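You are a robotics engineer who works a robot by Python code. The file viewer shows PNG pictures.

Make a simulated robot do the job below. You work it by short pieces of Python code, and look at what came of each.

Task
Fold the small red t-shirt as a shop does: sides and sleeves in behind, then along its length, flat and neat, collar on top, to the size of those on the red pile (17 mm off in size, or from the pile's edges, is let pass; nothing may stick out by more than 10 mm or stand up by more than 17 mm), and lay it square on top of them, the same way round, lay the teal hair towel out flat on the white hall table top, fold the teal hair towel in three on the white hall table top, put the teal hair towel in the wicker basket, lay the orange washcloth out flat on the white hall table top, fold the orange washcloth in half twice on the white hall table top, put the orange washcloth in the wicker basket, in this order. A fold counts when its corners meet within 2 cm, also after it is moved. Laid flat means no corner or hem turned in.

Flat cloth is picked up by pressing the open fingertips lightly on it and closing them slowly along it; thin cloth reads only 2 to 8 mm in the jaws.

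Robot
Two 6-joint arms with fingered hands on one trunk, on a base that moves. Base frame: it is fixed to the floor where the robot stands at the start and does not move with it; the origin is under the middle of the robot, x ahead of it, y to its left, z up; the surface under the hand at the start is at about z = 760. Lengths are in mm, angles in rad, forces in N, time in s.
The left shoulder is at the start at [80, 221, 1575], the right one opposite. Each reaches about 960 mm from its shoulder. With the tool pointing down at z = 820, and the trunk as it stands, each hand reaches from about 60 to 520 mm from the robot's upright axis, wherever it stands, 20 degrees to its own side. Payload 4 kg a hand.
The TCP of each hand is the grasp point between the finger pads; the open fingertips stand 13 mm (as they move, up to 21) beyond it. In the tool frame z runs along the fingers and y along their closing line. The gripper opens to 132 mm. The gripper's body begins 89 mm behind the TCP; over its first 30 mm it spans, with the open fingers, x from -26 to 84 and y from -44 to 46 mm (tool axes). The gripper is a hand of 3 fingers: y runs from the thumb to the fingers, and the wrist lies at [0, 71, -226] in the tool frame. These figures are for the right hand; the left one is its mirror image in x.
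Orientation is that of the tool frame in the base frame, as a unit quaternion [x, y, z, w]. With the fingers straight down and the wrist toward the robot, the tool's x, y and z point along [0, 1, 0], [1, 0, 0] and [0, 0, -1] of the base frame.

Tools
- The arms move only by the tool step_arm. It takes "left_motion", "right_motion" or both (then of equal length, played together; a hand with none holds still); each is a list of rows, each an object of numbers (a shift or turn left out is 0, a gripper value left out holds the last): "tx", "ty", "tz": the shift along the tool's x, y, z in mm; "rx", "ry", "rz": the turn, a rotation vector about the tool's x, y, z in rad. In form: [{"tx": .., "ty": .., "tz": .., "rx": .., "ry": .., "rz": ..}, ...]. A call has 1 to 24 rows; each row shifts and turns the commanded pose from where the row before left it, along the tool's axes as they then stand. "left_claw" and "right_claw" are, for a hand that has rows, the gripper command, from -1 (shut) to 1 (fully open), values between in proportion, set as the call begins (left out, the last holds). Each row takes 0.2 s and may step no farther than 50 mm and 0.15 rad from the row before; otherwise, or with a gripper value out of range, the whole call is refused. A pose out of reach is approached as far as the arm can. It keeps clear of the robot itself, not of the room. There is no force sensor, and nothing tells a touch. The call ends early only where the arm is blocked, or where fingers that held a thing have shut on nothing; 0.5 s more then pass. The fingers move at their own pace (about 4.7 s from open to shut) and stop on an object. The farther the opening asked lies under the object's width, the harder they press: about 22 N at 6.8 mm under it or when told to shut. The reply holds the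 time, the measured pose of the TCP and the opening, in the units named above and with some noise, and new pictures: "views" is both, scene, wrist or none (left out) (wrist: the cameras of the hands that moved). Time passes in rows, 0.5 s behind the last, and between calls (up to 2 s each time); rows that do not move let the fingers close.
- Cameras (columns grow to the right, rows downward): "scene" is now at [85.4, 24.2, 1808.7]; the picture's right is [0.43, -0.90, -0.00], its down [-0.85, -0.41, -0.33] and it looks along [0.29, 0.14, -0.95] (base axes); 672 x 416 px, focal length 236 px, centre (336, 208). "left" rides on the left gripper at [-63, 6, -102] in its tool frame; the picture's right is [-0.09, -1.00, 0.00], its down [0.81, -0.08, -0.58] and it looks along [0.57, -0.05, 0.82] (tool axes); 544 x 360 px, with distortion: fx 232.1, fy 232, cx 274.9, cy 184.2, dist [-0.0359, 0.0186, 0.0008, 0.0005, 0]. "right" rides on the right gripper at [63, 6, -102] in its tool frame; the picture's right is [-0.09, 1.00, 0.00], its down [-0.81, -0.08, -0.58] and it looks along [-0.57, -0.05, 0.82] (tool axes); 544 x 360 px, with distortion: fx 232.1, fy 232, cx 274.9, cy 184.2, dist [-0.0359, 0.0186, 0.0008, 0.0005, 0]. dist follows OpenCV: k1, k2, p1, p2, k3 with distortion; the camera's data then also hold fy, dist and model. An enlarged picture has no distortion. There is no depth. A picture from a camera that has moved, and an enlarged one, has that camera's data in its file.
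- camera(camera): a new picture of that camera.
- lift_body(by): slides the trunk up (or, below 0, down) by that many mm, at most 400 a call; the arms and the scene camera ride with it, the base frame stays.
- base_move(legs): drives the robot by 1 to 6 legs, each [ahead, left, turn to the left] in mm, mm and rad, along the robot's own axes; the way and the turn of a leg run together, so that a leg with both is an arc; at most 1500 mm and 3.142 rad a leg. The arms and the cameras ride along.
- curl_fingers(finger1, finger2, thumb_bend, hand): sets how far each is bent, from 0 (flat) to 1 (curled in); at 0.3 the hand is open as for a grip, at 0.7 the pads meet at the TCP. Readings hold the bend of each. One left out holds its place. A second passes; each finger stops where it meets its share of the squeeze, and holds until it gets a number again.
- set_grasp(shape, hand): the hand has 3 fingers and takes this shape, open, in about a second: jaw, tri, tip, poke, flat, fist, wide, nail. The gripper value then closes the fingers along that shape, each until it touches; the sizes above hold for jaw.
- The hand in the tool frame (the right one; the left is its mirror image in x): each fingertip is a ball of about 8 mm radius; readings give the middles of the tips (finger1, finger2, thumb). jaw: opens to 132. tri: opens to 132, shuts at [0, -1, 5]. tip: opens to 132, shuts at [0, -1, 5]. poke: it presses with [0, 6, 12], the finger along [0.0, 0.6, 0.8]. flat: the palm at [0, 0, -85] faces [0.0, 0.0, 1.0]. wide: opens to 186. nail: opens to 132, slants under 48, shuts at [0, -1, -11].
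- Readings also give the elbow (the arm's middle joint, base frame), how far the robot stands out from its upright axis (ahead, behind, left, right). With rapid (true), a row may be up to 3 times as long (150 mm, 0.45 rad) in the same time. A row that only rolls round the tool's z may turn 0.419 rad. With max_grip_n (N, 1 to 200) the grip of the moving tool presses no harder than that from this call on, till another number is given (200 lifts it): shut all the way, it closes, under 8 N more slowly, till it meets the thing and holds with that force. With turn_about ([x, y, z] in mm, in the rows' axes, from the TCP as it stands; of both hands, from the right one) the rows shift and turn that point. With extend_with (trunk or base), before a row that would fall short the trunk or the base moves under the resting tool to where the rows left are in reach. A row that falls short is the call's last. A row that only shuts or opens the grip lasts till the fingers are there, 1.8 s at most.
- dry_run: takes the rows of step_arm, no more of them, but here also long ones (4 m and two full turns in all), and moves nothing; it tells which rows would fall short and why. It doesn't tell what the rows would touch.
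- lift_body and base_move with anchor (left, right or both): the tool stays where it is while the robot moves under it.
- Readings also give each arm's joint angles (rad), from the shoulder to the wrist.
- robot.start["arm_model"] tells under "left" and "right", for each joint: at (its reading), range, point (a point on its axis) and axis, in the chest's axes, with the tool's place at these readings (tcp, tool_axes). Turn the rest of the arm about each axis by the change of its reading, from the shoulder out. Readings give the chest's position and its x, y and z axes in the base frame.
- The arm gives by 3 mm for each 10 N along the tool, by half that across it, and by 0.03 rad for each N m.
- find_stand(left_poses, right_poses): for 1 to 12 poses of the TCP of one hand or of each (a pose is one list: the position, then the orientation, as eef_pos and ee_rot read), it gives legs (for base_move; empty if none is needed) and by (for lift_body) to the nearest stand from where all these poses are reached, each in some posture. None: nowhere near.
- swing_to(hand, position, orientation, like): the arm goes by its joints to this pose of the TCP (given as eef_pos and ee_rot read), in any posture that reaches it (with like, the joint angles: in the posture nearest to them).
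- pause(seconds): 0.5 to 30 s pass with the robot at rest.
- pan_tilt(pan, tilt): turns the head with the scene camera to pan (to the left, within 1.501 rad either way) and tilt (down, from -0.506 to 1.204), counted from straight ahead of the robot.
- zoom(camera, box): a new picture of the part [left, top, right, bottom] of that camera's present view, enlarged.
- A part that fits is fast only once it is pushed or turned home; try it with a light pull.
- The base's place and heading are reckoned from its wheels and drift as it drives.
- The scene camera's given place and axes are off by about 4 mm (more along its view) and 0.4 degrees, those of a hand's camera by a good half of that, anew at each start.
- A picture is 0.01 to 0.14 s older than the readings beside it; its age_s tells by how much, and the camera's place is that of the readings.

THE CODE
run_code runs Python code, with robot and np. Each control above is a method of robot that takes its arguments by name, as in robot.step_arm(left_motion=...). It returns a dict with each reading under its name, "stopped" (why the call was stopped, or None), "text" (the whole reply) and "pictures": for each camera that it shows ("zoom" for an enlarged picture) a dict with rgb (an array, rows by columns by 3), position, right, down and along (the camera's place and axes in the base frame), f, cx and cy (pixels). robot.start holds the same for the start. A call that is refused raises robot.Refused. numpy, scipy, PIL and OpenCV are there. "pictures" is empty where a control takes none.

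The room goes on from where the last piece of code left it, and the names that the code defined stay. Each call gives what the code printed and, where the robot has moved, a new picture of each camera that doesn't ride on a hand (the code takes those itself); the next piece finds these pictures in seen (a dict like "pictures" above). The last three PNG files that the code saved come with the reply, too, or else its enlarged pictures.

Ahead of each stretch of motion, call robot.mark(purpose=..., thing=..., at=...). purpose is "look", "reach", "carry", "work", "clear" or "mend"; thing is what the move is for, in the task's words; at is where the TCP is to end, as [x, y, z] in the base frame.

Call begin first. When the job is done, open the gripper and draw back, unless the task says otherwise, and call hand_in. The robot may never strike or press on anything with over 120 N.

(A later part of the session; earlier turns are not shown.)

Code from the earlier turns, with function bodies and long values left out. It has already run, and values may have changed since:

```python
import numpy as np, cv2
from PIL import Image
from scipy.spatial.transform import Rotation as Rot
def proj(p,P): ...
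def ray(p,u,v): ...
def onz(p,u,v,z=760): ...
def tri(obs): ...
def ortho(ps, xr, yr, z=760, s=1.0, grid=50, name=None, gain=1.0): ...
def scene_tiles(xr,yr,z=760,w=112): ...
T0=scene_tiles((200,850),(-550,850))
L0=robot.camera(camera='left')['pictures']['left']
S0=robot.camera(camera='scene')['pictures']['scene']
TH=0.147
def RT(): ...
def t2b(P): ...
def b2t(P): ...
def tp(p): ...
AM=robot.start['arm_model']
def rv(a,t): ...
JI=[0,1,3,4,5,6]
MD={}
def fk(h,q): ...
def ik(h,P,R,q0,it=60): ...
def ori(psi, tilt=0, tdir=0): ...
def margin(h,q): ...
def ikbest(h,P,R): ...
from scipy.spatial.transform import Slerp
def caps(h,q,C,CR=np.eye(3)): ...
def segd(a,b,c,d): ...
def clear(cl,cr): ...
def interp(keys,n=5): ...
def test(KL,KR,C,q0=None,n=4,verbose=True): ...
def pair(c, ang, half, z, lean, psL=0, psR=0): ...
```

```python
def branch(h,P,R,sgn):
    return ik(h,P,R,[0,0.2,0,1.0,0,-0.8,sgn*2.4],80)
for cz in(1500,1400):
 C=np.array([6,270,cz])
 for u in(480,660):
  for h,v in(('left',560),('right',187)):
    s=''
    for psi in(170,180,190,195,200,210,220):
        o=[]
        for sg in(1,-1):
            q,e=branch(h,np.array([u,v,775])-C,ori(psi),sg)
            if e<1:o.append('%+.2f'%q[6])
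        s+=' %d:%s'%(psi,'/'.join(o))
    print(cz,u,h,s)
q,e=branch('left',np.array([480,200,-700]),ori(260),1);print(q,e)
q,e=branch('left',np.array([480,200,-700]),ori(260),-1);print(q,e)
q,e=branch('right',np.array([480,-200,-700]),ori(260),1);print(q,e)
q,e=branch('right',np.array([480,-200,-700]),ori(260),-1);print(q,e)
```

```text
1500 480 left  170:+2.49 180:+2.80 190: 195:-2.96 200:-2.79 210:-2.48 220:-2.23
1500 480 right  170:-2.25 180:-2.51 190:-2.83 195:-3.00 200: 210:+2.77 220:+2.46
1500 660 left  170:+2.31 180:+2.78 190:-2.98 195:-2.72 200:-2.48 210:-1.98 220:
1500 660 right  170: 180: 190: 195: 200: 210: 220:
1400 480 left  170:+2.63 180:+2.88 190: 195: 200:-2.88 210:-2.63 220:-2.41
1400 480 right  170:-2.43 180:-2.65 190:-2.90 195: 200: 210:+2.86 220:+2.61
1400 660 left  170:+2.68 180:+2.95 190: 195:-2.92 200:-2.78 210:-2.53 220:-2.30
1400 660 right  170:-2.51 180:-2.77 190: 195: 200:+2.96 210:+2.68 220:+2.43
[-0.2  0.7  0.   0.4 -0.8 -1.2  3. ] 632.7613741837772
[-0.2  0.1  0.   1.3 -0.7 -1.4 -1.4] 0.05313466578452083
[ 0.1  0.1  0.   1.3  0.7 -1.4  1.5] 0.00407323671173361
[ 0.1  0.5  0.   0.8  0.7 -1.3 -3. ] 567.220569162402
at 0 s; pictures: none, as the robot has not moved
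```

```python
def qb(h,P,R):
    return ik(h,P,R,[0,0.2,0,1.2,0,-1.0,-2 if h=='left' else 2],80)
def scan(c,ang,z,C,pl=200,pr=205):
    s={}
    for h,i,ps in(('left',0,pl),('right',1,pr)):
        o=[]
        for lean in(-60,-45,-30,-15,0,15,30,45):
            P,R=pair(c,ang,187,z,lean,ps-ang,ps-ang)[i];q,e=qb(h,P-C,R)
            o.append('%.2f'%margin(h,q) if e<1 else ' -- ')
        s[h]=' '.join(o)
    print(c,ang,z,'| L',s['left'],'| R',s['right'])
for cz in(1480,1400):
    C=np.array([6,270,cz]);print(cz,'lean -60..45')
    scan((480,373),0,778,C);scan((660,373),0,778,C)
    scan((560,373),0,1000,C);scan((560,373),0,1130,C)
    scan((520,350),45,1130,C,230,230)
    for v,z in((200,1120),(350,960),(530,785),(540,1120),(380,960),(210,785)):
        scan((490,v),90,z,C,255,255)
```

```text
1480 lean -60..45
(480, 373) 0 778 | L  --   --   --  0.27 0.18 0.14 0.12 0.14 | R 0.49 0.60  --   --  0.05 0.08 0.08  -- 
(660, 373) 0 778 | L  --   --  0.70 0.55 0.36  --   --   --  | R  --   --  0.14 0.41 0.34  --   --   -- 
(560, 373) 0 1000 | L  --  0.35 0.19 0.13 0.08 0.05 0.02 0.00 | R 0.76  --  0.03 0.05 0.03 0.00  --   -- 
(560, 373) 0 1130 | L 0.35 0.19 0.13 0.07 0.03  --   --   --  | R  --  0.03 0.06 0.03  --   --   --   -- 
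(520, 350) 45 1130 | L 0.31 0.17 0.07 0.03  --   --   --   --  | R 0.78 0.71 0.57 0.44 0.38 0.27 0.19 0.25
(490, 200) 90 1120 | L  --   --   --   --   --   --   --   --  | R 0.48 0.48 0.44 0.36 0.29 0.23 0.21 0.22
(490, 350) 90 960 | L  --   --   --   --   --  0.02 0.23 0.30 | R  --  0.44 0.73 0.81 0.76 0.55  --   -- 
(490, 530) 90 785 | L  --  0.05 0.23 0.45 0.68 0.72 0.77 0.55 | R  --   --   --   --   --   --   --   -- 
(490, 540) 90 1120 | L  --   --   --   --   --   --   --   --  | R 0.59 0.75 0.76 0.61  --   --   --   -- 
(490, 380) 90 960 | L  --   --   --   --   --  0.07 0.26 0.30 | R  --  0.31 0.67 0.74 0.65 0.20  --   -- 
(490, 210) 90 785 | L  --   --   --  0.01 0.13 0.33 0.58 0.86 | R  --   --   --   --   --   --   --   -- 
1400 lean -60..45
(480, 373) 0 778 | L  --   --  0.25 0.17 0.12 0.09 0.06 0.05 | R 0.64 0.81  --   --  0.02 0.02 0.01 0.02
(660, 373) 0 778 | L  --  0.22 0.59 0.30 0.22 0.19  --   --  | R  --  0.18 0.28 0.21 0.18 0.19  --   -- 
(560, 373) 0 1000 | L 0.49 0.22 0.15 0.09 0.05 0.01  --   --  | R  --   --  0.05 0.04 0.01  --   --   -- 
(560, 373) 0 1130 | L 0.17 0.13 0.10 0.04  --   --   --   --  | R 0.02 0.08 0.07 0.02  --   --   --   -- 
(520, 350) 45 1130 | L 0.12 0.01  --   --   --   --   --   --  | R 0.62 0.59 0.42 0.34 0.25 0.11 0.04 0.06
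(490, 200) 90 1120 | L  --   --   --   --   --   --   --   --  | R 0.51 0.46 0.37 0.26 0.16 0.08 0.05 0.05
(490, 350) 90 960 | L  --   --   --   --   --   --   --  0.10 | R 0.66 0.76 0.76 0.71 0.65 0.62 0.51  -- 
(490, 530) 90 785 | L  --   --  0.12 0.32 0.52 0.50 0.55 0.52 | R  --   --   --   --   --   --   --   -- 
(490, 540) 90 1120 | L 0.07 0.01  --   --   --   --   --   --  | R 0.90 0.86 0.69 0.61 0.32  --   --   -- 
(490, 380) 90 960 | L  --   --   --   --   --   --   --  0.10 | R 0.62 0.82 0.81 0.76 0.71 0.69  --   -- 
(490, 210) 90 785 | L  --   --   --   --   --  0.11 0.36 0.63 | R  --   --   --  0.47 0.61 0.54  --   --
at 0 s; pictures: none, as the robot has not moved
```

```python
z1=robot.zoom(camera='scene',box=[190,0,351,100])['pictures']['zoom'];Image.fromarray(np.clip(z1['rgb']*1.5,0,255).astype(np.uint8)).save('a.png')
z2=robot.zoom(camera='left',box=[130,235,270,328])['pictures']['zoom'];Image.fromarray(np.clip(z2['rgb']*1.8,0,255).astype(np.uint8)).save('b.png')
for u,v in((236,2),(264,86)):
    d=ray(tp(S0),u,v);o=tp(S0)['position']
    for U in(925,935,950): print(o+d*(U-o[0])/d[0])
```

```text
[ 925.   655.5 1238.1]
[ 935.   663.2 1231.3]
[ 950.   674.7 1221.1]
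[925.  663.5 859.2]
[935.  671.3 847.8]
[950.  683.  830.8]
at 0 s; pictures: a.png, b.png
```

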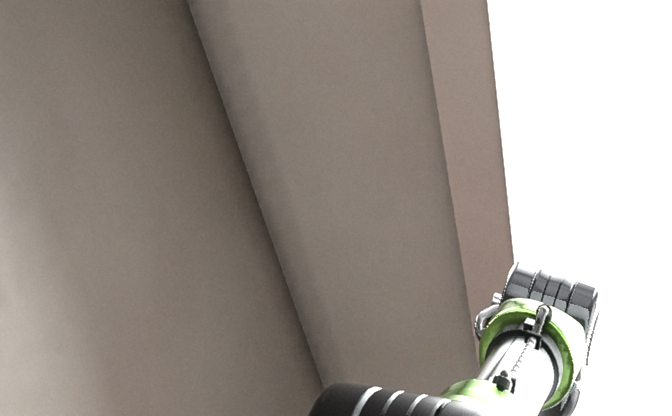

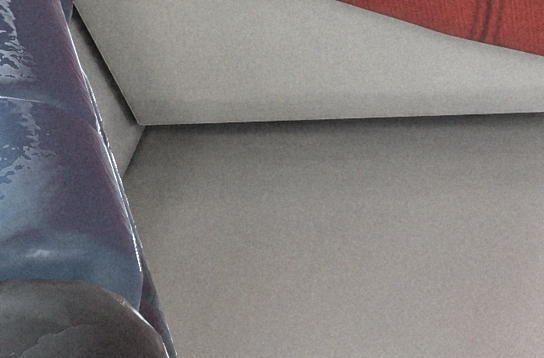

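```python
# wall corner
def plane(p,a,b): n=np.cross(ray(p,*a),ray(p,*b));return n/np.linalg.norm(n),p['position']
n1,o1=plane(tp(z1),(188,2),(322,383));n2,o2=plane(tp(z2),(146,127),(124,176))
for zz in(780,850,950): print(np.linalg.solve(np.array([n1,n2,[0,0,1]]),[n1@o1,n2@o2,zz]))
# analytic IK (chest axes)
GEO={}
for h in('left','right'):
    p,R,pts,axs=fk(h,np.zeros(7))
    GEO[h]=dict(S=pts[1],E=pts[3]-pts[1],F=pts[5]-pts[3],R0=R,w=R.T@(pts[5]-p),ax=axs)
    print(h,{k:np.round(v,3).tolist() for k,v in GEO[h].items()})
```

```text
[927.8 659.5 780. ]
[929.1 660.5 850. ]
[930.9 662.1 950. ]
left {'S': [73.885, 219.979, 0.5], 'E': [39.44, 0.174, -374.762], 'F': [-36.663, 0.248, -342.201], 'R0': [[0.0, 0.764, 0.646], [1.0, -0.0, 0.0], [0.001, 0.646, -0.764]], 'w': [-0.032, 70.757, -225.578], 'ax': [[-0.004, -0.0, 1.0], [-0.0, -1.0, -0.001], [0.0, 0.0, 0.0], [-0.0, -1.0, -0.001], [-0.004, -0.001, 1.0], [-0.0, -1.0, -0.001], [-0.004, -0.0, 1.0]]}
right {'S': [73.902, -221.604, 0.3], 'E': [39.357, 0.137, -374.773], 'F': [-36.58, 0.187, -342.214], 'R0': [[-0.0, 0.764, 0.646], [1.0, -0.0, 0.0], [0.0, 0.646, -0.764]], 'w': [0.002, 70.776, -225.674], 'ax': [[0.004, 0.0, -1.0], [-0.0, -1.0, -0.0], [0.0, 0.0, 0.0], [-0.0, -1.0, -0.0], [0.004, 0.001, -1.0], [0.0, -1.0, -0.001], [0.004, 0.001, -1.0]]}
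at 0 s; pictures: none, as the robot has not moved
```

```python
def Rz(a):
    a=np.asarray(a,float);c,s=np.cos(a),np.sin(a);z=0*c;return np.stack([np.stack([c,-s,z],-1),np.stack([s,c,z],-1),np.stack([z,z,z+1],-1)],-2)
def Ry(a):
    a=np.asarray(a,float);c,s=np.cos(a),np.sin(a);z=0*c;return np.stack([np.stack([c,z,s],-1),np.stack([z,z+1,z],-1),np.stack([-s,z,c],-1)],-2)
TL=Ry(-0.0039)
def aik(h,P,R,B):
    # P (n,3), R (n,3,3) table frame, B=(u,v,heading deg,chest z)
    g=GEO[h];CR=Rz(np.radians(B[2]));S=np.array([B[0],B[1],B[3]])+CR@(g['S']+[6,0,0])
    P=np.broadcast_to(np.asarray(P,float),(len(R),3))
    W=P+R@g['w'];d=(W-S)@CR;q1=np.arctan2(d[:,1],d[:,0]);r=np.hypot(d[:,0],d[:,1]);D=np.linalg.norm(d,axis=1)
    back=np.abs(q1)>1.87;q1=np.where(back,q1-np.sign(q1)*np.pi,q1);r=np.where(back,-r,r)
    l1,l2=376.9,344.2;a1,a2=0.1088,-0.1028
    cb=(D*D-l1*l1-l2*l2)/(2*l1*l2);b=np.arccos(np.clip(cb,-1,1))
    t1=np.arctan2(r,-d[:,2])-np.arctan2(l2*np.sin(b),l1+l2*np.cos(b))
    q2=t1-a1;q4=b+a1-a2
    A=CR@Rz(q1);E=S+(A@np.stack([l1*np.sin(t1),0*t1,-l1*np.cos(t1)],-1)[...,None])[...,0]
    M=np.swapaxes(A@Ry(-(q2+q4)),1,2)@R@g['R0'].T@Ry(-0.0039)
    q6=-np.arccos(np.clip(M[:,2,2],-1,1));q5=np.arctan2(M[:,1,2],M[:,0,2]);q7=np.arctan2(M[:,2,1],-M[:,2,0])
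    sg=1 if h=='left' else -1
    q=np.stack([sg*q1,q2,0*q2,q4,sg*q5,q6,sg*q7],-1);rg=MD[h]['rg']
    m=np.minimum(q-rg[:,0],rg[:,1]-q)[:,JI].min(1);m=np.minimum(m,(715-D)/150)
    sx=-sg
    segs=np.stack([np.stack([np.broadcast_to(S,E.shape),E],1),np.stack([E,W],1),np.stack([W,P+R@[0,0,-125.]],1),np.stack([P+R@[0,0,-100.],P],1),np.stack([P+R@[0,0,-105.],P+R@[sx*60,6,-105.]],1)],1)
    t=np.linspace(0,1,7)[None,None,:,None];pts=(segs[:,:,:1]*(1-t)+segs[:,:,1:]*t).reshape(len(R),-1,3)
    return q,m,pts
RAD=np.r_[np.full(6,55.),68,68,np.full(5,46.),50,np.full(7,45.),np.linspace(42,15,7),np.full(7,26.)]
def gap(pl,pr):
    return (np.linalg.norm(pl[:,None,:,None]-pr[None,:,None,:],axis=-1)-RAD[:,None]-RAD[None,:]).min((2,3))
def walls(p): return np.minimum((660-p[...,1]-RAD).min(-1),(905-p[...,0]-RAD).min(-1))
q,m,_=aik('left',[480,200,800],ori(260)[None],(0,0,0,1500));print(np.round(q,2).tolist(),m, np.round(ik('left',np.array([474,200,-700]),ori(260),q[0])[0],2).tolist())
q,m,_=aik('right',[480,-100,800],ori(230,20,40)[None],(0,0,0,1500));print(np.round(q,2).tolist(),m, np.round(ik('right',np.array([474,-100,-700]),ori(230,20,40),q[0])[0],2).tolist())
def opts(ps,l1,l2,ang):
    o=[(p,a,b) for p in ps for a in l1 for b in l2]
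    return o,np.array([rv([np.cos(np.radians(ang)),np.sin(np.radians(ang)),0],-np.radians(b))@ori(p,a,ang) for p,a,b in o])
def best(PL,PR,oL,oR,B,top=12):
    res=[]
    for h,P,(o,R) in(('left',PL,oL),('right',PR,oR)):
        q,m,p=aik(h,P,R,B);s=np.minimum(m,walls(p)/100);i=np.argsort(-s)[:top];res.append((s[i],p[i],[o[k] for k in i]))
    G=gap(res[0][1],res[1][1]);Sx=np.minimum(np.minimum(res[0][0][:,None],res[1][0][None]),G/200)
    i,j=np.unravel_index(Sx.argmax(),Sx.shape);return Sx[i,j],res[0][2][i],res[1][2][j],res[0][0][i],res[1][0][j],G[i,j]
hiL=opts((210,230,250),(-45,-30,-15,0,15),(-20,0,20),90);hiR=opts((230,250,270),(-45,-30,-15,0,15),(-20,0,20),90)
loL=opts((225,240,255),(-20,0),(-15,0,15),90);loR=opts((240,255,270,290),(-30,-15,0),(-15,0,15),90)
out=[]
for u0 in(300,360,420):
 for ub in(0,-100,-200):
  for vb in(0,100,200,280):
   for hd in(0,15,30,45):
    for cz in(1250,1330,1410,1490):
        B=(ub,vb,hd,cz);s=[]
        for v,z,a,b in((230,790,loL,loR),(540,1120,hiL,hiR),(380,960,hiL,hiR)):
            s.append(best([u0,v,z],[u0+374,v,z],a,b,B,6)[0])
            if s[-1]<0: break
        out.append((min(s),u0,B,np.round(s,2).tolist()))
out.sort(key=lambda x:-x[0])
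for o in out[:15]:print('%.2f'%o[0],o[1:])
```

```text
[[-0.23, 0.08, 0.0, 1.29, -0.7, -1.45, -1.4]] [0.6] [-0.23, 0.08, 0.0, 1.29, -0.7, -1.45, -1.4]
[[-0.28, 0.17, 0.0, 1.2, 0.27, -1.12, 2.48]] [0.5] [-0.28, 0.18, 0.0, 1.2, 0.27, -1.12, 2.48]
0.49 (300, (0, 100, 45, 1490), [0.49, 0.58, 0.61])
0.49 (360, (0, 0, 45, 1330), [0.66, 0.49, 0.53])
0.43 (360, (0, 0, 45, 1410), [0.43, 0.43, 0.6])
0.41 (360, (0, 0, 45, 1250), [0.53, 0.41, 0.5])
0.41 (300, (0, 0, 45, 1410), [0.69, 0.41, 0.57])
0.41 (300, (0, 0, 45, 1330), [0.62, 0.41, 0.51])
0.39 (360, (0, 100, 30, 1410), [0.39, 0.44, 0.47])
0.38 (300, (0, 100, 45, 1410), [0.38, 0.44, 0.52])
0.38 (300, (0, 200, 45, 1490), [0.38, 0.46, 0.56])
0.37 (360, (0, 100, 45, 1410), [0.37, 0.53, 0.54])
0.37 (300, (0, 200, 30, 1490), [0.39, 0.37, 0.51])
0.37 (300, (-100, 100, 30, 1330), [0.38, 0.37, 0.47])
0.37 (360, (0, 100, 45, 1250), [0.37, 0.38, 0.38])
0.37 (300, (-100, 0, 45, 1330), [0.53, 0.37, 0.59])
0.36 (420, (0, 100, 30, 1250), [0.46, 0.36, 0.4])
at 0 s; pictures: none, as the robot has not moved
```

```python
ST=dict(robot.start);CMD={};LOG=[]
def meas(h,r=None):
    r=r or ST;return b2t(r[h+'_eef_pos']),RT().T@Rot.from_quat(r[h+'_ee_rot']).as_matrix()
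def sync():
    for h in('left','right'):CMD[h]=meas(h)
def stand():
    x,y,a=ST['robot x, y, heading'];p=b2t([x,y,0]);return (p[0],p[1],np.degrees(a-TH),ST['chest position'][2])
def upd(r):
    for k,v in r.items():
        if k not in('pictures','text'):ST[k]=v
    LOG.append({k:v for k,v in r.items() if k not in('pictures','text')})
    if r.get('stopped'):print('STOPPED',r['stopped'])
    return r
def psi(R): return np.degrees(np.arctan2(R[1,1],R[0,1]))%360
def show():
    for h in('left','right'):
        P,R=meas(h);print(h,P,'err',P-CMD[h][0],'psi %.0f'%psi(R),'rot err %.3f'%np.linalg.norm(Rot.from_matrix(R@CMD[h][1].T).as_rotvec()),'w',ST[h+'_gripper_width'],'tips',ST[h+'_fingertips'],ST[h+'_bend'])
    print('stand',np.round(stand(),1),'t',ST['t'])
def mark(purpose,thing,at): robot.mark(purpose=purpose,thing=thing,at=[float(round(x,1)) for x in t2b(at)])
sync()
def path(keys,step=40,astep=0.13,smooth=True,n=None):
    # keys: {hand:[(P,R),...]} equal lengths, start = commanded pose. returns {hand:[(P,R) per row]}
    from scipy.interpolate import PchipInterpolator
    K={h:[CMD[h]]+[(np.array(p,float),R) for p,R in k] for h,k in keys.items()};m=len(next(iter(K.values())))
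    d=[max(max(np.linalg.norm(k[i+1][0]-k[i][0])/step,Rot.from_matrix(k[i+1][1]@k[i][1].T).magnitude()/astep,1e-3) for k in K.values()) for i in range(m-1)]
    s=np.r_[0,np.cumsum(d)];N=n or max(1,int(np.ceil(s[-1])));out={}
    while True:
        t=np.arange(1,N+1)/N*s[-1];t[-1]=s[-1];ok=True
        for h,k in K.items():
            Pk=np.array([a for a,b in k]);P=PchipInterpolator(s,Pk)(t) if smooth and m>2 else np.stack([np.interp(t,s,Pk[:,i]) for i in range(3)],1)
            R=Slerp(s,Rot.from_matrix([b for a,b in k]))(t).as_matrix();out[h]=list(zip(P,R))
            if np.linalg.norm(np.diff(np.r_[Pk[:1],P],axis=0),axis=1).max()>49.5: ok=False
        if ok:return out
        N+=1
def rows(h,pl,start=None):
    P,R=start or CMD[h];o=[]
    for p,r in pl:
        t=R.T@(p-P);w=Rot.from_matrix(R.T@r).as_rotvec();o.append(dict(zip(('tx','ty','tz','rx','ry','rz'),[float(x) for x in np.r_[t,w]])));P,R=p,r
    return o
def check(pa,B=None,verbose=False):
    B=B or stand();N=len(next(iter(pa.values())));res={}
    for h in('left','right'):
        pl=pa.get(h,[CMD[h]]*N);res[h]=aik(h,np.array([a for a,b in pl]),np.array([b for a,b in pl]),B)
    g=np.array([gap(res['left'][2][i:i+1],res['right'][2][i:i+1])[0,0] for i in range(N)])
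    w=np.minimum(walls(res['left'][2]),walls(res['right'][2]))
    j=[np.abs(np.diff(res[h][0],axis=0)).max() if N>1 else 0 for h in res]
    print('rows',N,'margin L %.2f@%d R %.2f@%d'%(res['left'][1].min(),res['left'][1].argmin(),res['right'][1].min(),res['right'][1].argmin()),'gap %.0f@%d wall %.0f@%d'%(g.min(),g.argmin(),w.min(),w.argmin()),'jump %.2f %.2f'%tuple(j))
    if verbose:
        for i in range(N):print(i,np.round(res['left'][0][i][JI],2).tolist(),'%.2f'%res['left'][1][i],np.round(res['right'][0][i][JI],2).tolist(),'%.2f'%res['right'][1][i],'%.0f %.0f'%(g[i],w[i]))
    return res
def dry(pa):
    N=len(next(iter(pa.values())));k=int(np.ceil(N/24));idx=list(range(N-1,-1,-k))[::-1]
    r=robot.dry_run(**{h+'_motion':rows(h,[pl[i] for i in idx]) for h,pl in pa.items()});print(r['text'][:700])
def claw(w): return float(np.clip(w/66-1,-1,1))
PIC={}
def run(pa,L=None,R=None,views=None,**kw):
    N=len(next(iter(pa.values())));k=int(np.ceil(N/24));b=np.linspace(0,N,k+1).round().astype(int)
    for a,e in zip(b[:-1],b[1:]):
        A={h+'_motion':rows(h,pl[a:e]) for h,pl in pa.items()}
        if a==0:
            if L is not None:A['left_claw']=claw(L)
            if R is not None:A['right_claw']=claw(R)
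        if views and e==N:A['views']=views
        r=upd(robot.step_arm(**A,**kw))
        if r.get('stopped'): print(r['text']);sync();return False
        for h,pl in pa.items():CMD[h]=pl[e-1]
        for c,p in r['pictures'].items():PIC[c]=tp(p)
    return True
def cam(c):
    PIC[c]=tp(robot.camera(camera=c)['pictures'][c]);return PIC[c]
def zoom(c,box): return tp(robot.zoom(camera=c,box=[int(x) for x in box])['pictures']['zoom'])
def save(p,name,g=0.8,k=1):
    a=p['rgb'] if isinstance(p,dict) else p
    im=Image.fromarray(np.clip(255*(a/255.)**g,0,255).astype(np.uint8));im.resize((int(im.width*k),int(im.height*k)),Image.BICUBIC).save(name)
def tiles(c,ur,vr,z=760,mag=5):
    p=cam(c);H,W=p['rgb'].shape[:2];w=W/mag;h=H/mag
    U,V=np.meshgrid(np.linspace(*ur,25),np.linspace(*vr,25));C=proj(p,np.stack([U,V,0*U+z],-1).reshape(-1,3));C=C[(C[:,0]>0)&(C[:,0]<W)&(C[:,1]>0)&(C[:,1]<H)]
    if len(C)==0:return [p]
    lo=C.min(0)-4;hi=C.max(0)+4;nx=max(1,int(np.ceil((hi[0]-lo[0])/(w*.85))));ny=max(1,int(np.ceil((hi[1]-lo[1])/(h*.85))));ps=[]
    for i in range(nx):
        for j in range(ny):
            cx=np.clip(lo[0]+(hi[0]-lo[0])*(i+.5)/nx,w/2,W-w/2);cy=np.clip(lo[1]+(hi[1]-lo[1])*(j+.5)/ny,h/2,H-h/2)
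            if ((np.abs(C[:,0]-cx)<w/2)&(np.abs(C[:,1]-cy)<h/2)).any(): ps.append(zoom(c,[cx-w/2,cy-h/2,cx+w/2,cy+h/2]))
    return ps
def leg(u,v,hd):
    s=stand();a=np.radians(hd-s[2]);d=Rz(-np.radians(s[2]))[:2,:2]@np.array([u-s[0],v-s[1]])
    V=np.eye(2) if abs(a)<1e-4 else np.array([[np.sin(a),np.cos(a)-1],[1-np.cos(a),np.sin(a)]])/a
    x=np.linalg.solve(V,d);return [float(x[0]),float(x[1]),float(a)]
print(stand(),leg(0,260,0))
for cz in(1440,1400,1360):
    for pl,pr in((196,202),(200,207)):
        print(cz,pl,pr,end=' ');check({'left':[(np.array([660,548,775.]),ori(pl))],'right':[(np.array([660,195,775.]),ori(pr))]},(0,260,0,cz))
# first move, in the start stand
Q=Rz(-TH);c=np.array([*stand()[:2],0])
kl=[(Q@[610,290,1010]+c,Q@ori(-60)),(Q@[600,250,1040]+c,Q@ori(-120)),(Q@[600,220,1070]+c,Q@ori(205))]
kr=[(Q@[630,-170,1040]+c,Q@ori(-60)),(Q@[620,-130,1055]+c,Q@ori(-120)),(Q@[610,-90,1070]+c,Q@ori(212))]
pa=path({'left':kl,'right':kr});check(pa,verbose=True);dry(pa)
```

```text
(np.float64(-1.0002537456830258), np.float64(0.7546472316566708), np.float64(-8.422479588423101), 1574.8) [-18.056081538761287, 258.85186713209305, 0.147]
1440 196 202 rows 1 margin L 0.16@0 R 0.09@0 gap 257@0 wall 30@0 jump 0.00 0.00
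1440 200 207 rows 1 margin L 0.25@0 R 0.17@0 gap 254@0 wall 32@0 jump 0.00 0.00
1400 196 202 rows 1 margin L 0.12@0 R 0.06@0 gap 257@0 wall 30@0 jump 0.00 0.00
1400 200 207 rows 1 margin L 0.23@0 R 0.20@0 gap 254@0 wall 32@0 jump 0.00 0.00
1360 196 202 rows 1 margin L 0.09@0 R 0.04@0 gap 257@0 wall 30@0 jump 0.00 0.00
1360 200 207 rows 1 margin L 0.19@0 R 0.16@0 gap 254@0 wall 32@0 jump 0.00 0.00
rows 21 margin L -0.03@0 R -0.06@3 gap 210@20 wall 133@0 jump 0.17 0.14
0 [0.2, 0.84, 0.37, -0.22, -1.87, -0.32] -0.03 [-0.04, 0.92, 0.38, 0.11, -1.99, 0.17] -0.02 332 133
1 [0.17, 0.76, 0.53, -0.29, -1.93, -0.44] 0.02 [-0.02, 0.85, 0.52, 0.2, -2.04, 0.31] -0.03 332 137
2 [0.14, 0.71, 0.64, -0.36, -1.96, -0.56] 0.05 [-0.02, 0.8, 0.63, 0.29, -2.06, 0.45] -0.06 332 142
3 [0.11, 0.67, 0.74, -0.42, -1.97, -0.68] 0.04 [-0.01, 0.75, 0.72, 0.37, -2.07, 0.6] -0.06 332 149
4 [0.09, 0.63, 0.82, -0.48, -1.97, -0.8] 0.04 [0.0, 0.71, 0.8, 0.45, -2.06, 0.74] -0.05 329 156
5 [0.06, 0.6, 0.89, -0.54, -1.95, -0.92] 0.06 [0.01, 0.67, 0.88, 0.52, -2.03, 0.88] -0.03 324 164
6 [0.04, 0.56, 0.97, -0.59, -1.93, -1.04] 0.08 [0.01, 0.63, 0.95, 0.58, -2.0, 1.02] 0.01 319 173
7 [0.02, 0.53, 1.03, -0.63, -1.89, -1.15] 0.11 [0.02, 0.59, 1.02, 0.63, -1.95, 1.15] 0.06 312 183
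8 [0.0, 0.5, 1.1, -0.66, -1.85, -1.26] 0.15 [0.02, 0.56, 1.08, 0.66, -1.9, 1.28] 0.11 299 193
9 [-0.02, 0.46, 1.16, -0.68, -1.81, -1.38] 0.20 [0.02, 0.53, 1.14, 0.69, -1.84, 1.4] 0.17 287 204
10 [-0.03, 0.43, 1.23, -0.7, -1.75, -1.49] 0.25 [0.01, 0.49, 1.2, 0.7, -1.77, 1.52] 0.24 276 215
11 [-0.04, 0.4, 1.28, -0.7, -1.7, -1.59] 0.31 [0.01, 0.46, 1.25, 0.7, -1.7, 1.64] 0.31 267 223
12 [-0.05, 0.37, 1.34, -0.7, -1.64, -1.7] 0.37 [-0.0, 0.43, 1.31, 0.69, -1.63, 1.76] 0.38 259 225
13 [-0.05, 0.34, 1.4, -0.69, -1.58, -1.81] 0.42 [-0.02, 0.4, 1.36, 0.67, -1.56, 1.88] 0.45 252 227
14 [-0.06, 0.31, 1.45, -0.66, -1.53, -1.92] 0.48 [-0.03, 0.37, 1.41, 0.64, -1.49, 2.01] 0.52 246 229
15 [-0.06, 0.29, 1.49, -0.63, -1.47, -2.03] 0.54 [-0.05, 0.35, 1.45, 0.59, -1.42, 2.14] 0.59 241 231
16 [-0.07, 0.27, 1.54, -0.59, -1.42, -2.15] 0.59 [-0.08, 0.33, 1.49, 0.54, -1.37, 2.26] 0.64 236 232
17 [-0.07, 0.25, 1.58, -0.54, -1.37, -2.27] 0.63 [-0.1, 0.31, 1.52, 0.48, -1.32, 2.38] 0.62 230 233
18 [-0.07, 0.24, 1.62, -0.47, -1.33, -2.39] 0.61 [-0.13, 0.3, 1.55, 0.41, -1.28, 2.5] 0.50 224 234
19 [-0.07, 0.23, 1.65, -0.41, -1.3, -2.52] 0.49 [-0.16, 0.29, 1.58, 0.33, -1.25, 2.64] 0.36 218 235
20 [-0.07, 0.22, 1.68, -0.33, -1.28, -2.65] 0.36 [-0.2, 0.28, 1.6, 0.24, -1.22, 2.77] 0.23 210 235
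right hand would fall short: row 1, 2, 3, 4, 5, 6, 7 (row 1: joint 5 at its end (1 is at the shoulder); short by 4.0 mm and 0.07 rad; another posture of the arm reaches the last pose; with extend_with the robot looks for a place from which the rows are in reach)
left fingertips at the last pose, as now bent (base frame): [[523.0, 199.0, 1068.0], [533.0, 177.0, 1068.0], [663.0, 251.0, 1069.0]]
right fingertips at the last pose, as now bent (base frame): [[549.0, -139.0, 1067.0], [536.0, -119.0, 1067.0], [669.0, -50.0, 1068.0]]
at 0 s; pictures: scene
```

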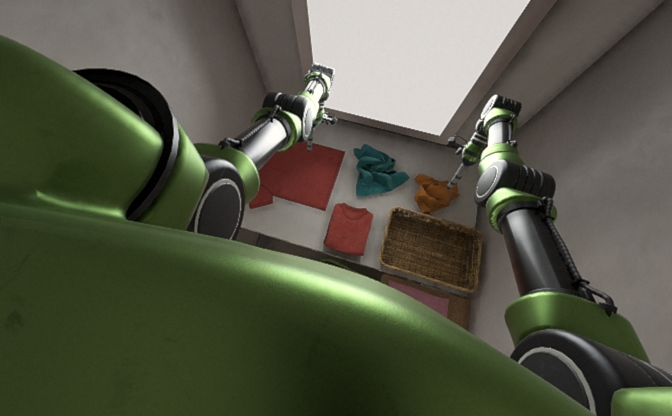

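```python
kl=[(Q@[605,300,1000]+c,Q@ori(-50,-8,0)),(Q@[600,250,1040]+c,Q@ori(-110,-5,0)),(Q@[600,220,1070]+c,Q@ori(205))]
kr=[(Q@[645,-170,1035]+c,Q@ori(-45,-16,0)),(Q@[630,-130,1055]+c,Q@ori(-105,-10,0)),(Q@[610,-90,1070]+c,Q@ori(212))]
pa=path({'left':kl,'right':kr},astep=0.14);check(pa)
r=robot.dry_run(**{h+'_motion':rows(h,pl) for h,pl in pa.items()});print(r['text'][:300])
if 'short' not in r['text']:
    mark('reach','small red t-shirt',[600,480,900])
    run(pa,L=75,R=75);show()
    upd(robot.base_move(legs=[leg(0,260,0)]));sync();show()
    upd(robot.lift_body(by=-165));sync();show()
    save(cam('left'),'l.png');save(cam('right'),'r.png')
```

```text
rows 20 margin L 0.01@0 R -0.05@1 gap 210@19 wall 139@0 jump 0.18 0.18
right hand would fall short: row 1, 2, 3, 4, 5, 6, 7, 8, 9, 10, 11, 12 (row 1: joint 5 at its end (1 is at the shoulder); short by 3.0 mm and 0.105 rad; another posture of the arm reaches the last pose; with extend_with the robot looks for a place from which the rows are in reach)
left fingertips at
at 0 s; pictures: scene
```

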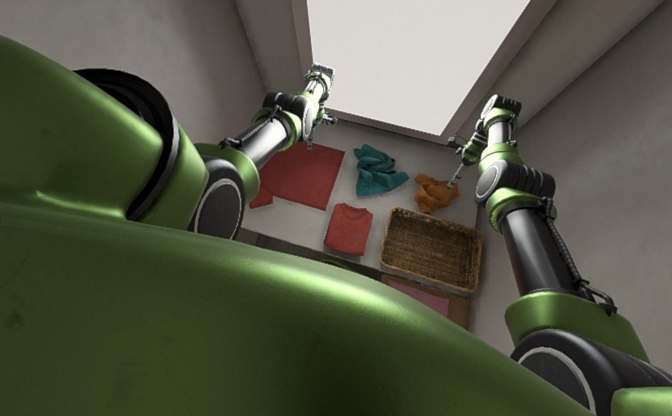

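```python
def chest():
    CR=RT().T@np.array(ST['chest axes']).T;U,_,Vt=np.linalg.svd(CR);return b2t(ST['chest position']),U@Vt
def jpath(goal,N,ease=None):
    C,CR=chest();out={}
    for h,(P,R) in goal.items():
        q0=np.array(ST[h+'_joint angles']);q1=aik(h,P,R[None],stand())[0][0]
        F=lambda q:(CR@fk(h,q)[0]+C,CR@fk(h,q)[1])
        p0,R0=F(q0);p1,R1=F(q1);w0=Rot.from_matrix(CMD[h][1]@R0.T).as_rotvec();w1=Rot.from_matrix(R@R1.T).as_rotvec();pl=[]
        for t in np.arange(1,N+1)/N:
            p,r=F(q0+(q1-q0)*t);pl.append((p+(CMD[h][0]-p0)*(1-t)+(P-p1)*t,Rot.from_rotvec(w0*(1-t)+w1*t).as_matrix()@r))
        out[h]=pl
    return out
pa=jpath({'left':kl[-1],'right':kr[-1]},20);check(pa,verbose=True)
for h in pa: print(h,np.array([p for p,_ in pa[h]])[::4].tolist(),max(np.linalg.norm([x['rx'],x['ry'],x['rz']]) for x in rows(h,pa[h])))
r=robot.dry_run(**{h+'_motion':rows(h,pl) for h,pl in pa.items()});print(r['text'][:400])
```

```text
rows 20 margin L -0.05@0 R -0.04@0 gap 210@19 wall 132@0 jump 0.13 0.18
0 [0.22, 0.91, 0.21, -0.16, -1.74, -0.33] -0.05 [-0.05, 0.99, 0.23, 0.04, -1.85, 0.18] -0.04 332 132
1 [0.2, 0.85, 0.34, -0.17, -1.74, -0.46] -0.03 [-0.06, 0.9, 0.41, 0.05, -1.87, 0.32] -0.02 332 134
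2 [0.19, 0.79, 0.46, -0.18, -1.74, -0.58] -0.00 [-0.07, 0.85, 0.5, 0.06, -1.85, 0.46] 0.01 332 136
3 [0.17, 0.75, 0.55, -0.19, -1.72, -0.7] 0.03 [-0.08, 0.81, 0.58, 0.07, -1.82, 0.59] 0.04 332 140
4 [0.16, 0.71, 0.63, -0.2, -1.7, -0.83] 0.07 [-0.08, 0.77, 0.65, 0.08, -1.79, 0.73] 0.08 326 144
5 [0.15, 0.67, 0.71, -0.21, -1.68, -0.95] 0.11 [-0.09, 0.74, 0.72, 0.1, -1.75, 0.87] 0.12 319 150
6 [0.13, 0.64, 0.79, -0.22, -1.65, -1.07] 0.16 [-0.1, 0.7, 0.79, 0.11, -1.72, 1.0] 0.16 312 156
7 [0.12, 0.6, 0.86, -0.22, -1.62, -1.19] 0.21 [-0.11, 0.67, 0.86, 0.12, -1.68, 1.14] 0.21 306 162
8 [0.1, 0.57, 0.93, -0.23, -1.6, -1.31] 0.27 [-0.11, 0.63, 0.92, 0.13, -1.65, 1.27] 0.26 301 170
9 [0.09, 0.54, 1.0, -0.24, -1.57, -1.43] 0.33 [-0.12, 0.6, 0.98, 0.14, -1.61, 1.41] 0.31 296 178
10 [0.07, 0.5, 1.07, -0.25, -1.54, -1.56] 0.39 [-0.13, 0.57, 1.05, 0.15, -1.57, 1.55] 0.37 291 186
11 [0.06, 0.47, 1.14, -0.26, -1.51, -1.68] 0.47 [-0.14, 0.54, 1.11, 0.16, -1.53, 1.68] 0.44 287 189
12 [0.04, 0.44, 1.21, -0.27, -1.48, -1.8] 0.52 [-0.14, 0.5, 1.17, 0.17, -1.49, 1.82] 0.50 283 192
13 [0.02, 0.41, 1.28, -0.28, -1.46, -1.92] 0.55 [-0.15, 0.47, 1.23, 0.18, -1.46, 1.96] 0.55 271 197
14 [0.01, 0.38, 1.34, -0.29, -1.43, -2.04] 0.58 [-0.16, 0.44, 1.29, 0.19, -1.42, 2.09] 0.59 260 201
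15 [-0.01, 0.34, 1.41, -0.29, -1.4, -2.16] 0.61 [-0.17, 0.41, 1.36, 0.2, -1.38, 2.23] 0.63 249 207
16 [-0.02, 0.31, 1.48, -0.3, -1.37, -2.28] 0.64 [-0.17, 0.37, 1.42, 0.21, -1.34, 2.37] 0.64 238 213
17 [-0.04, 0.28, 1.55, -0.31, -1.34, -2.4] 0.60 [-0.18, 0.34, 1.48, 0.22, -1.3, 2.5] 0.50 228 220
18 [-0.05, 0.25, 1.61, -0.32, -1.31, -2.53] 0.48 [-0.19, 0.31, 1.54, 0.23, -1.26, 2.64] 0.36 219 227
19 [-0.07, 0.22, 1.68, -0.33, -1.28, -2.65] 0.36 [-0.2, 0.28, 1.6, 0.24, -1.22, 2.77] 0.23 210 235
left [[665.4855767786654, 254.73037707276455, 965.5017147706344], [689.9926596395138, 192.89927623552165, 970.8979927682435], [684.298475553898, 144.88316812829822, 988.2992968850876], [661.2210538688, 120.15140233137396, 1010.2093181633343], [637.1133992119833, 119.48502211407637, 1038.6037208658906]] 0.14413030211704958
right [[630.317909748376, -291.25804418125506, 1022.8105885459607], [652.7301201917235, -309.38175028913656, 1019.8798153364518], [647.0481001898446, -308.0375283235554, 1028.06543420723], [624.68405173265, -281.16244999285675, 1036.3823662614247], [601.5468722244501, -228.91230778607684, 1048.6562106213244]] 0.14411198910951475
every row is in reach
left fingertips at the last pose, as now bent (base frame): [[523.0, 199.0, 1067.0], [533.0, 177.0, 1067.0], [663.0, 251.0, 1069.0]]
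right fingertips at the last pose, as now bent (base frame): [[549.0, -139.0, 1067.0], [536.0, -119.0, 1067.0], [669.0, -50.0, 1068.0]]
at 0 s; pictures: scene
```

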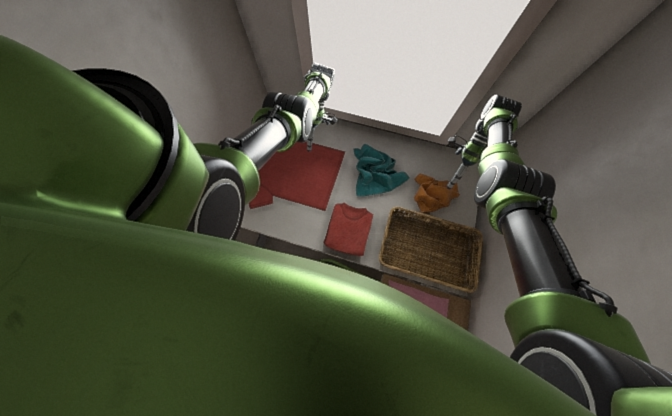

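```python
mark('reach','small red t-shirt',[600,480,905])
if run(pa,L=75,R=75):
    show()
    upd(robot.base_move(legs=[leg(0,260,0)]));sync();show()
    upd(robot.lift_body(by=-165));sync();show()
    save(cam('left'),'l.png');save(cam('right'),'r.png')
```

```text
left [ 620.4  129.7 1073. ] err [-4.4 -0.8  3. ] psi 197 rot err 0.001 w 75.0 tips [[-12.1, 44.8, 6.1], [11.4, 44.6, 6.5], [-0.2, -45.7, 4.4]] [0.47, 0.47, 0.47]
right [ 585.2 -177.8 1072.3] err [-4.1 -0.2  2.3] psi 204 rot err 0.004 w 75.0 tips [[12.2, 44.6, 4.4], [-12.4, 45.2, 5.1], [-0.3, -47.3, 4.1]] [0.47, 0.47, 0.47]
stand [  -1.     0.8   -8.4 1574.8] t 5.7
left [ 595.   480.9 1072.4] err [0. 0. 0.] psi 205 rot err 0.000 w 75.0 tips [[-12.1, 44.8, 6.1], [11.4, 44.6, 6.5], [-0.2, -45.7, 4.4]] [0.47, 0.47, 0.47]
right [ 604.7  171.6 1072.5] err [0. 0. 0.] psi 212 rot err 0.000 w 75.0 tips [[12.2, 44.6, 4.4], [-12.4, 45.2, 5.1], [-0.3, -47.3, 4.1]] [0.47, 0.47, 0.47]
stand [   1.2  257.8    0.1 1574.8] t 8.2
left [595.3 478.8 908.9] err [0. 0. 0.] psi 205 rot err 0.000 w 75.0 tips [[-12.1, 44.8, 6.1], [11.4, 44.6, 6.5], [-0.2, -45.7, 4.4]] [0.47, 0.47, 0.47]
right [604.9 169.9 908.2] err [0. 0. 0.] psi 212 rot err 0.000 w 75.0 tips [[12.2, 44.6, 4.4], [-12.4, 45.2, 5.1], [-0.3, -47.3, 4.1]] [0.47, 0.47, 0.47]
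stand [   1.2  257.6    0.1 1409.9] t 10.7
at 11 s; pictures: scene, l.png, r.png
```

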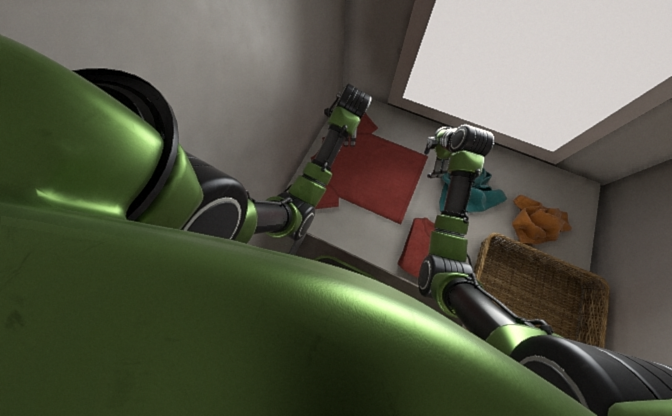

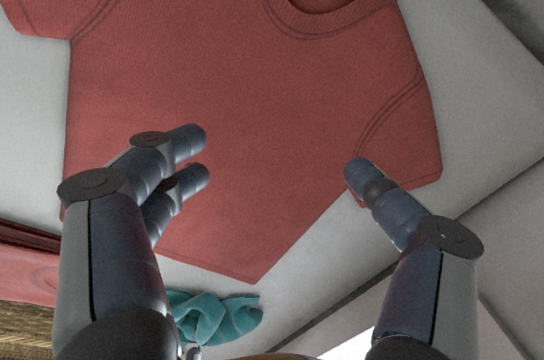

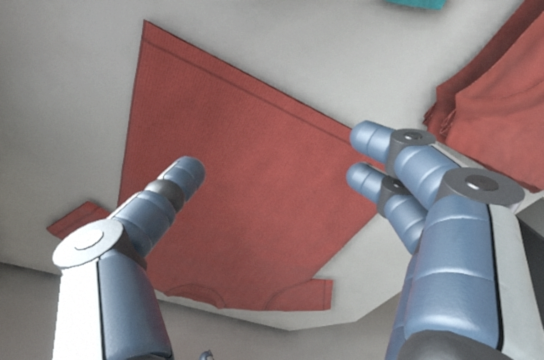

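```python
L1=PIC['left'];R1=PIC['right'];S1=cam('scene')
ortho(tiles('left',(380,860),(400,650)),(380,860),(380,660),s=2,name='l.png',gain=1.3)
ortho(tiles('right',(380,780),(120,330)),(380,780),(100,350),s=2.4,name='r.png',gain=1.2)
T1=tiles('scene',(200,880),(-150,650))
ortho(T1,(200,880),(-200,680),s=1.4,name='s.png',gain=1.3);
```

```text
at 11 s; pictures: l.png, r.png, s.png
```

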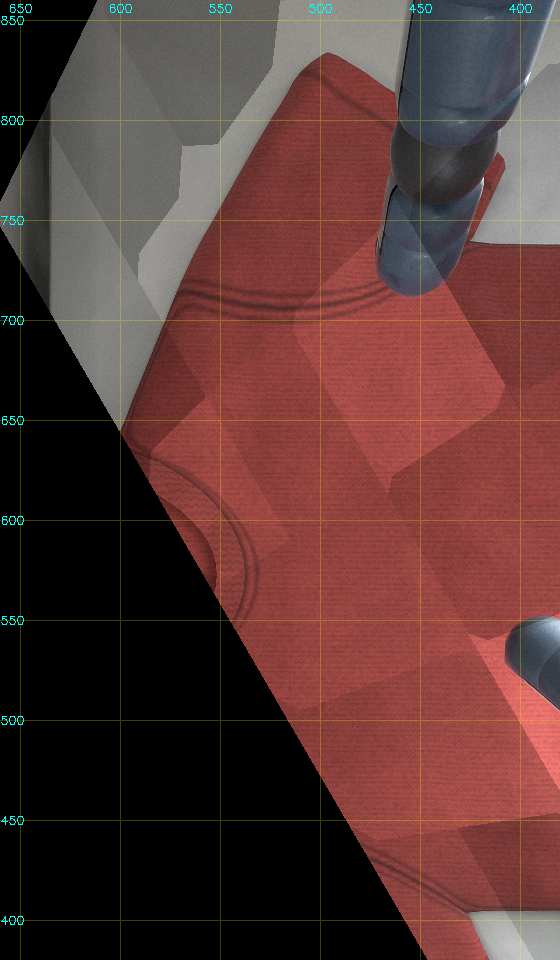

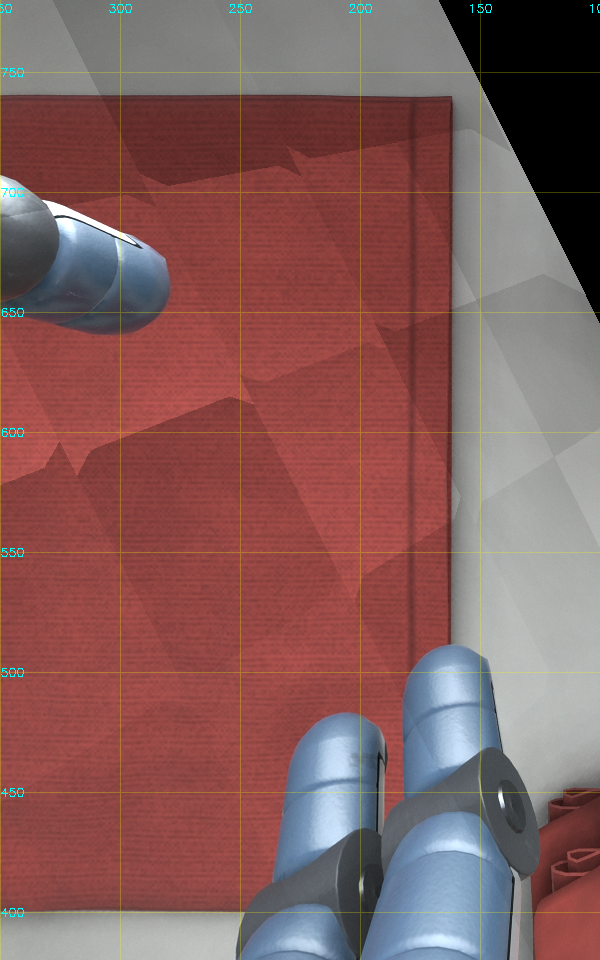

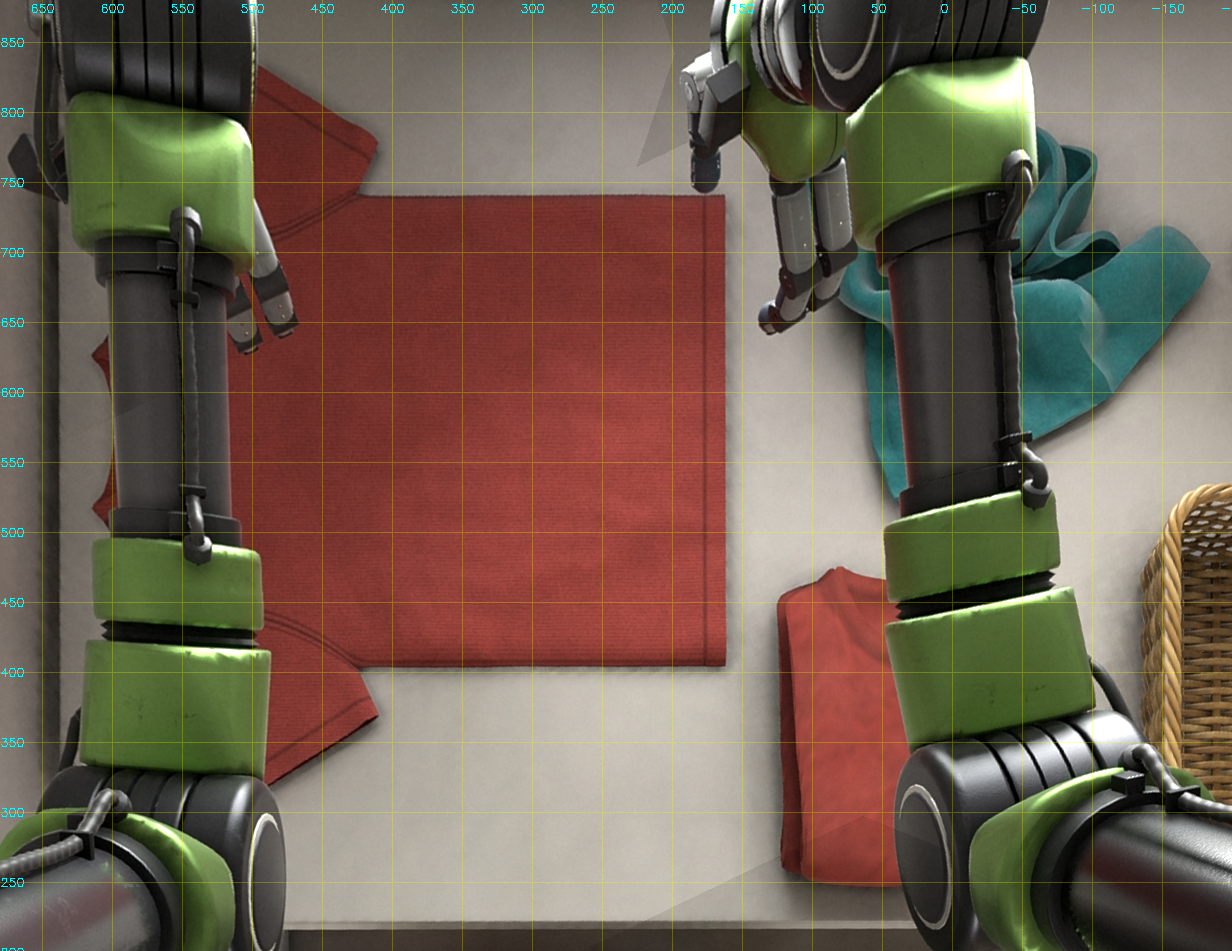

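```python
save(zoom('right',[260,70,350,130]),'a.png',k=1.5)
save(zoom('right',[410,10,544,160]),'b.png',k=1.5)
save(zoom('left',[0,220,110,310]),'c.png',k=1.5)
```

```text
at 11 s; pictures: a.png, b.png, c.png
```

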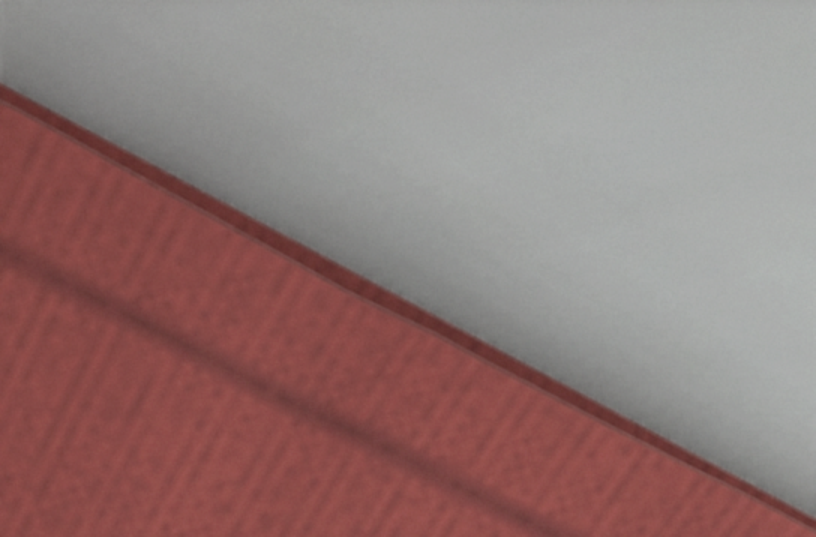

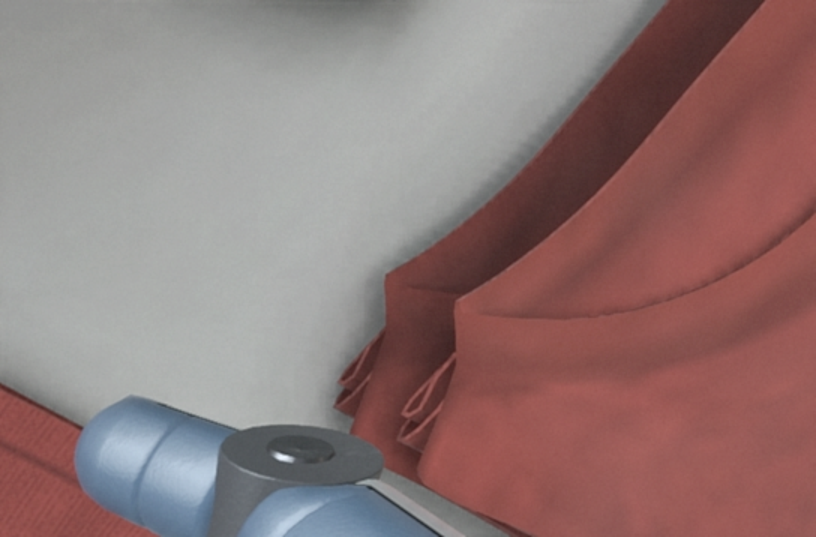

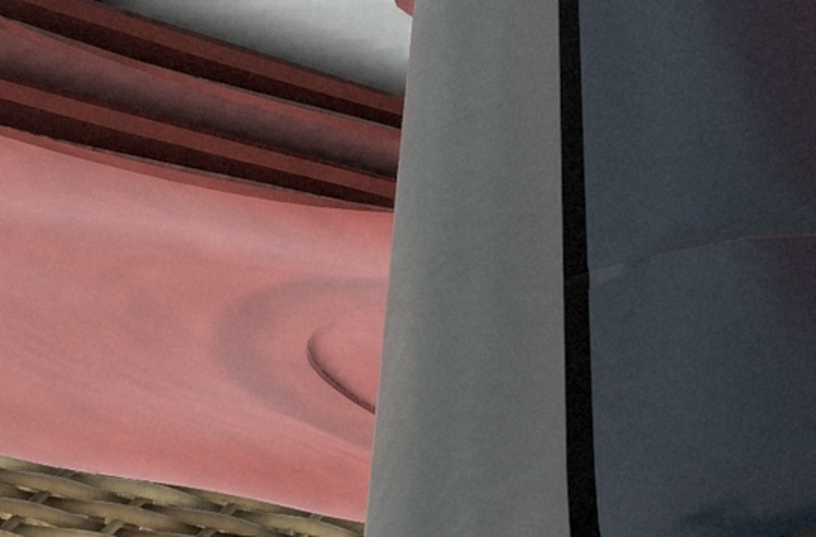

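```python
pa=path({'left':[([650,540,830],ori(201)),([661,548,782],ori(200))],'right':[([650,190,830],ori(208)),([661,192,782],ori(206))]},step=25);check(pa);dry(pa)
mark('reach','small red t-shirt',[661,548,773])
run(pa,L=50,R=50,views='wrist');show()
save(PIC['left'],'l.png',k=1.5);save(PIC['right'],'r.png',k=1.5)
```

```text
rows 7 margin L 0.22@5 R 0.17@5 gap 221@0 wall 32@6 jump 0.11 0.12
every row is in reach
left fingertips at the last pose, as now bent (base frame): [[528.0, 629.0, 775.0], [540.0, 608.0, 774.0], [614.0, 662.0, 776.0]]
right fingertips at the last pose, as now bent (base frame): [[596.0, 252.0, 776.0], [582.0, 272.0, 776.0], [665.0, 314.0, 777.0]]
left [660.6 548.7 780.3] err [-0.4  0.7 -1.7] psi 200 rot err 0.002 w 49.3 tips [[-12.2, 33.6, 5.3], [11.5, 33.1, 4.9], [0.7, -34.5, 4.1]] [0.55, 0.55, 0.55]
right [661.3 192.8 781. ] err [ 0.3  0.8 -1. ] psi 206 rot err 0.005 w 50.1 tips [[12.5, 32.1, 5.1], [-12.1, 31.6, 4.5], [0.1, -34.9, 4.0]] [0.55, 0.55, 0.55]
stand [   1.2  257.6    0.1 1409.8] t 13.6
at 14 s; pictures: scene, l.png, r.png
```

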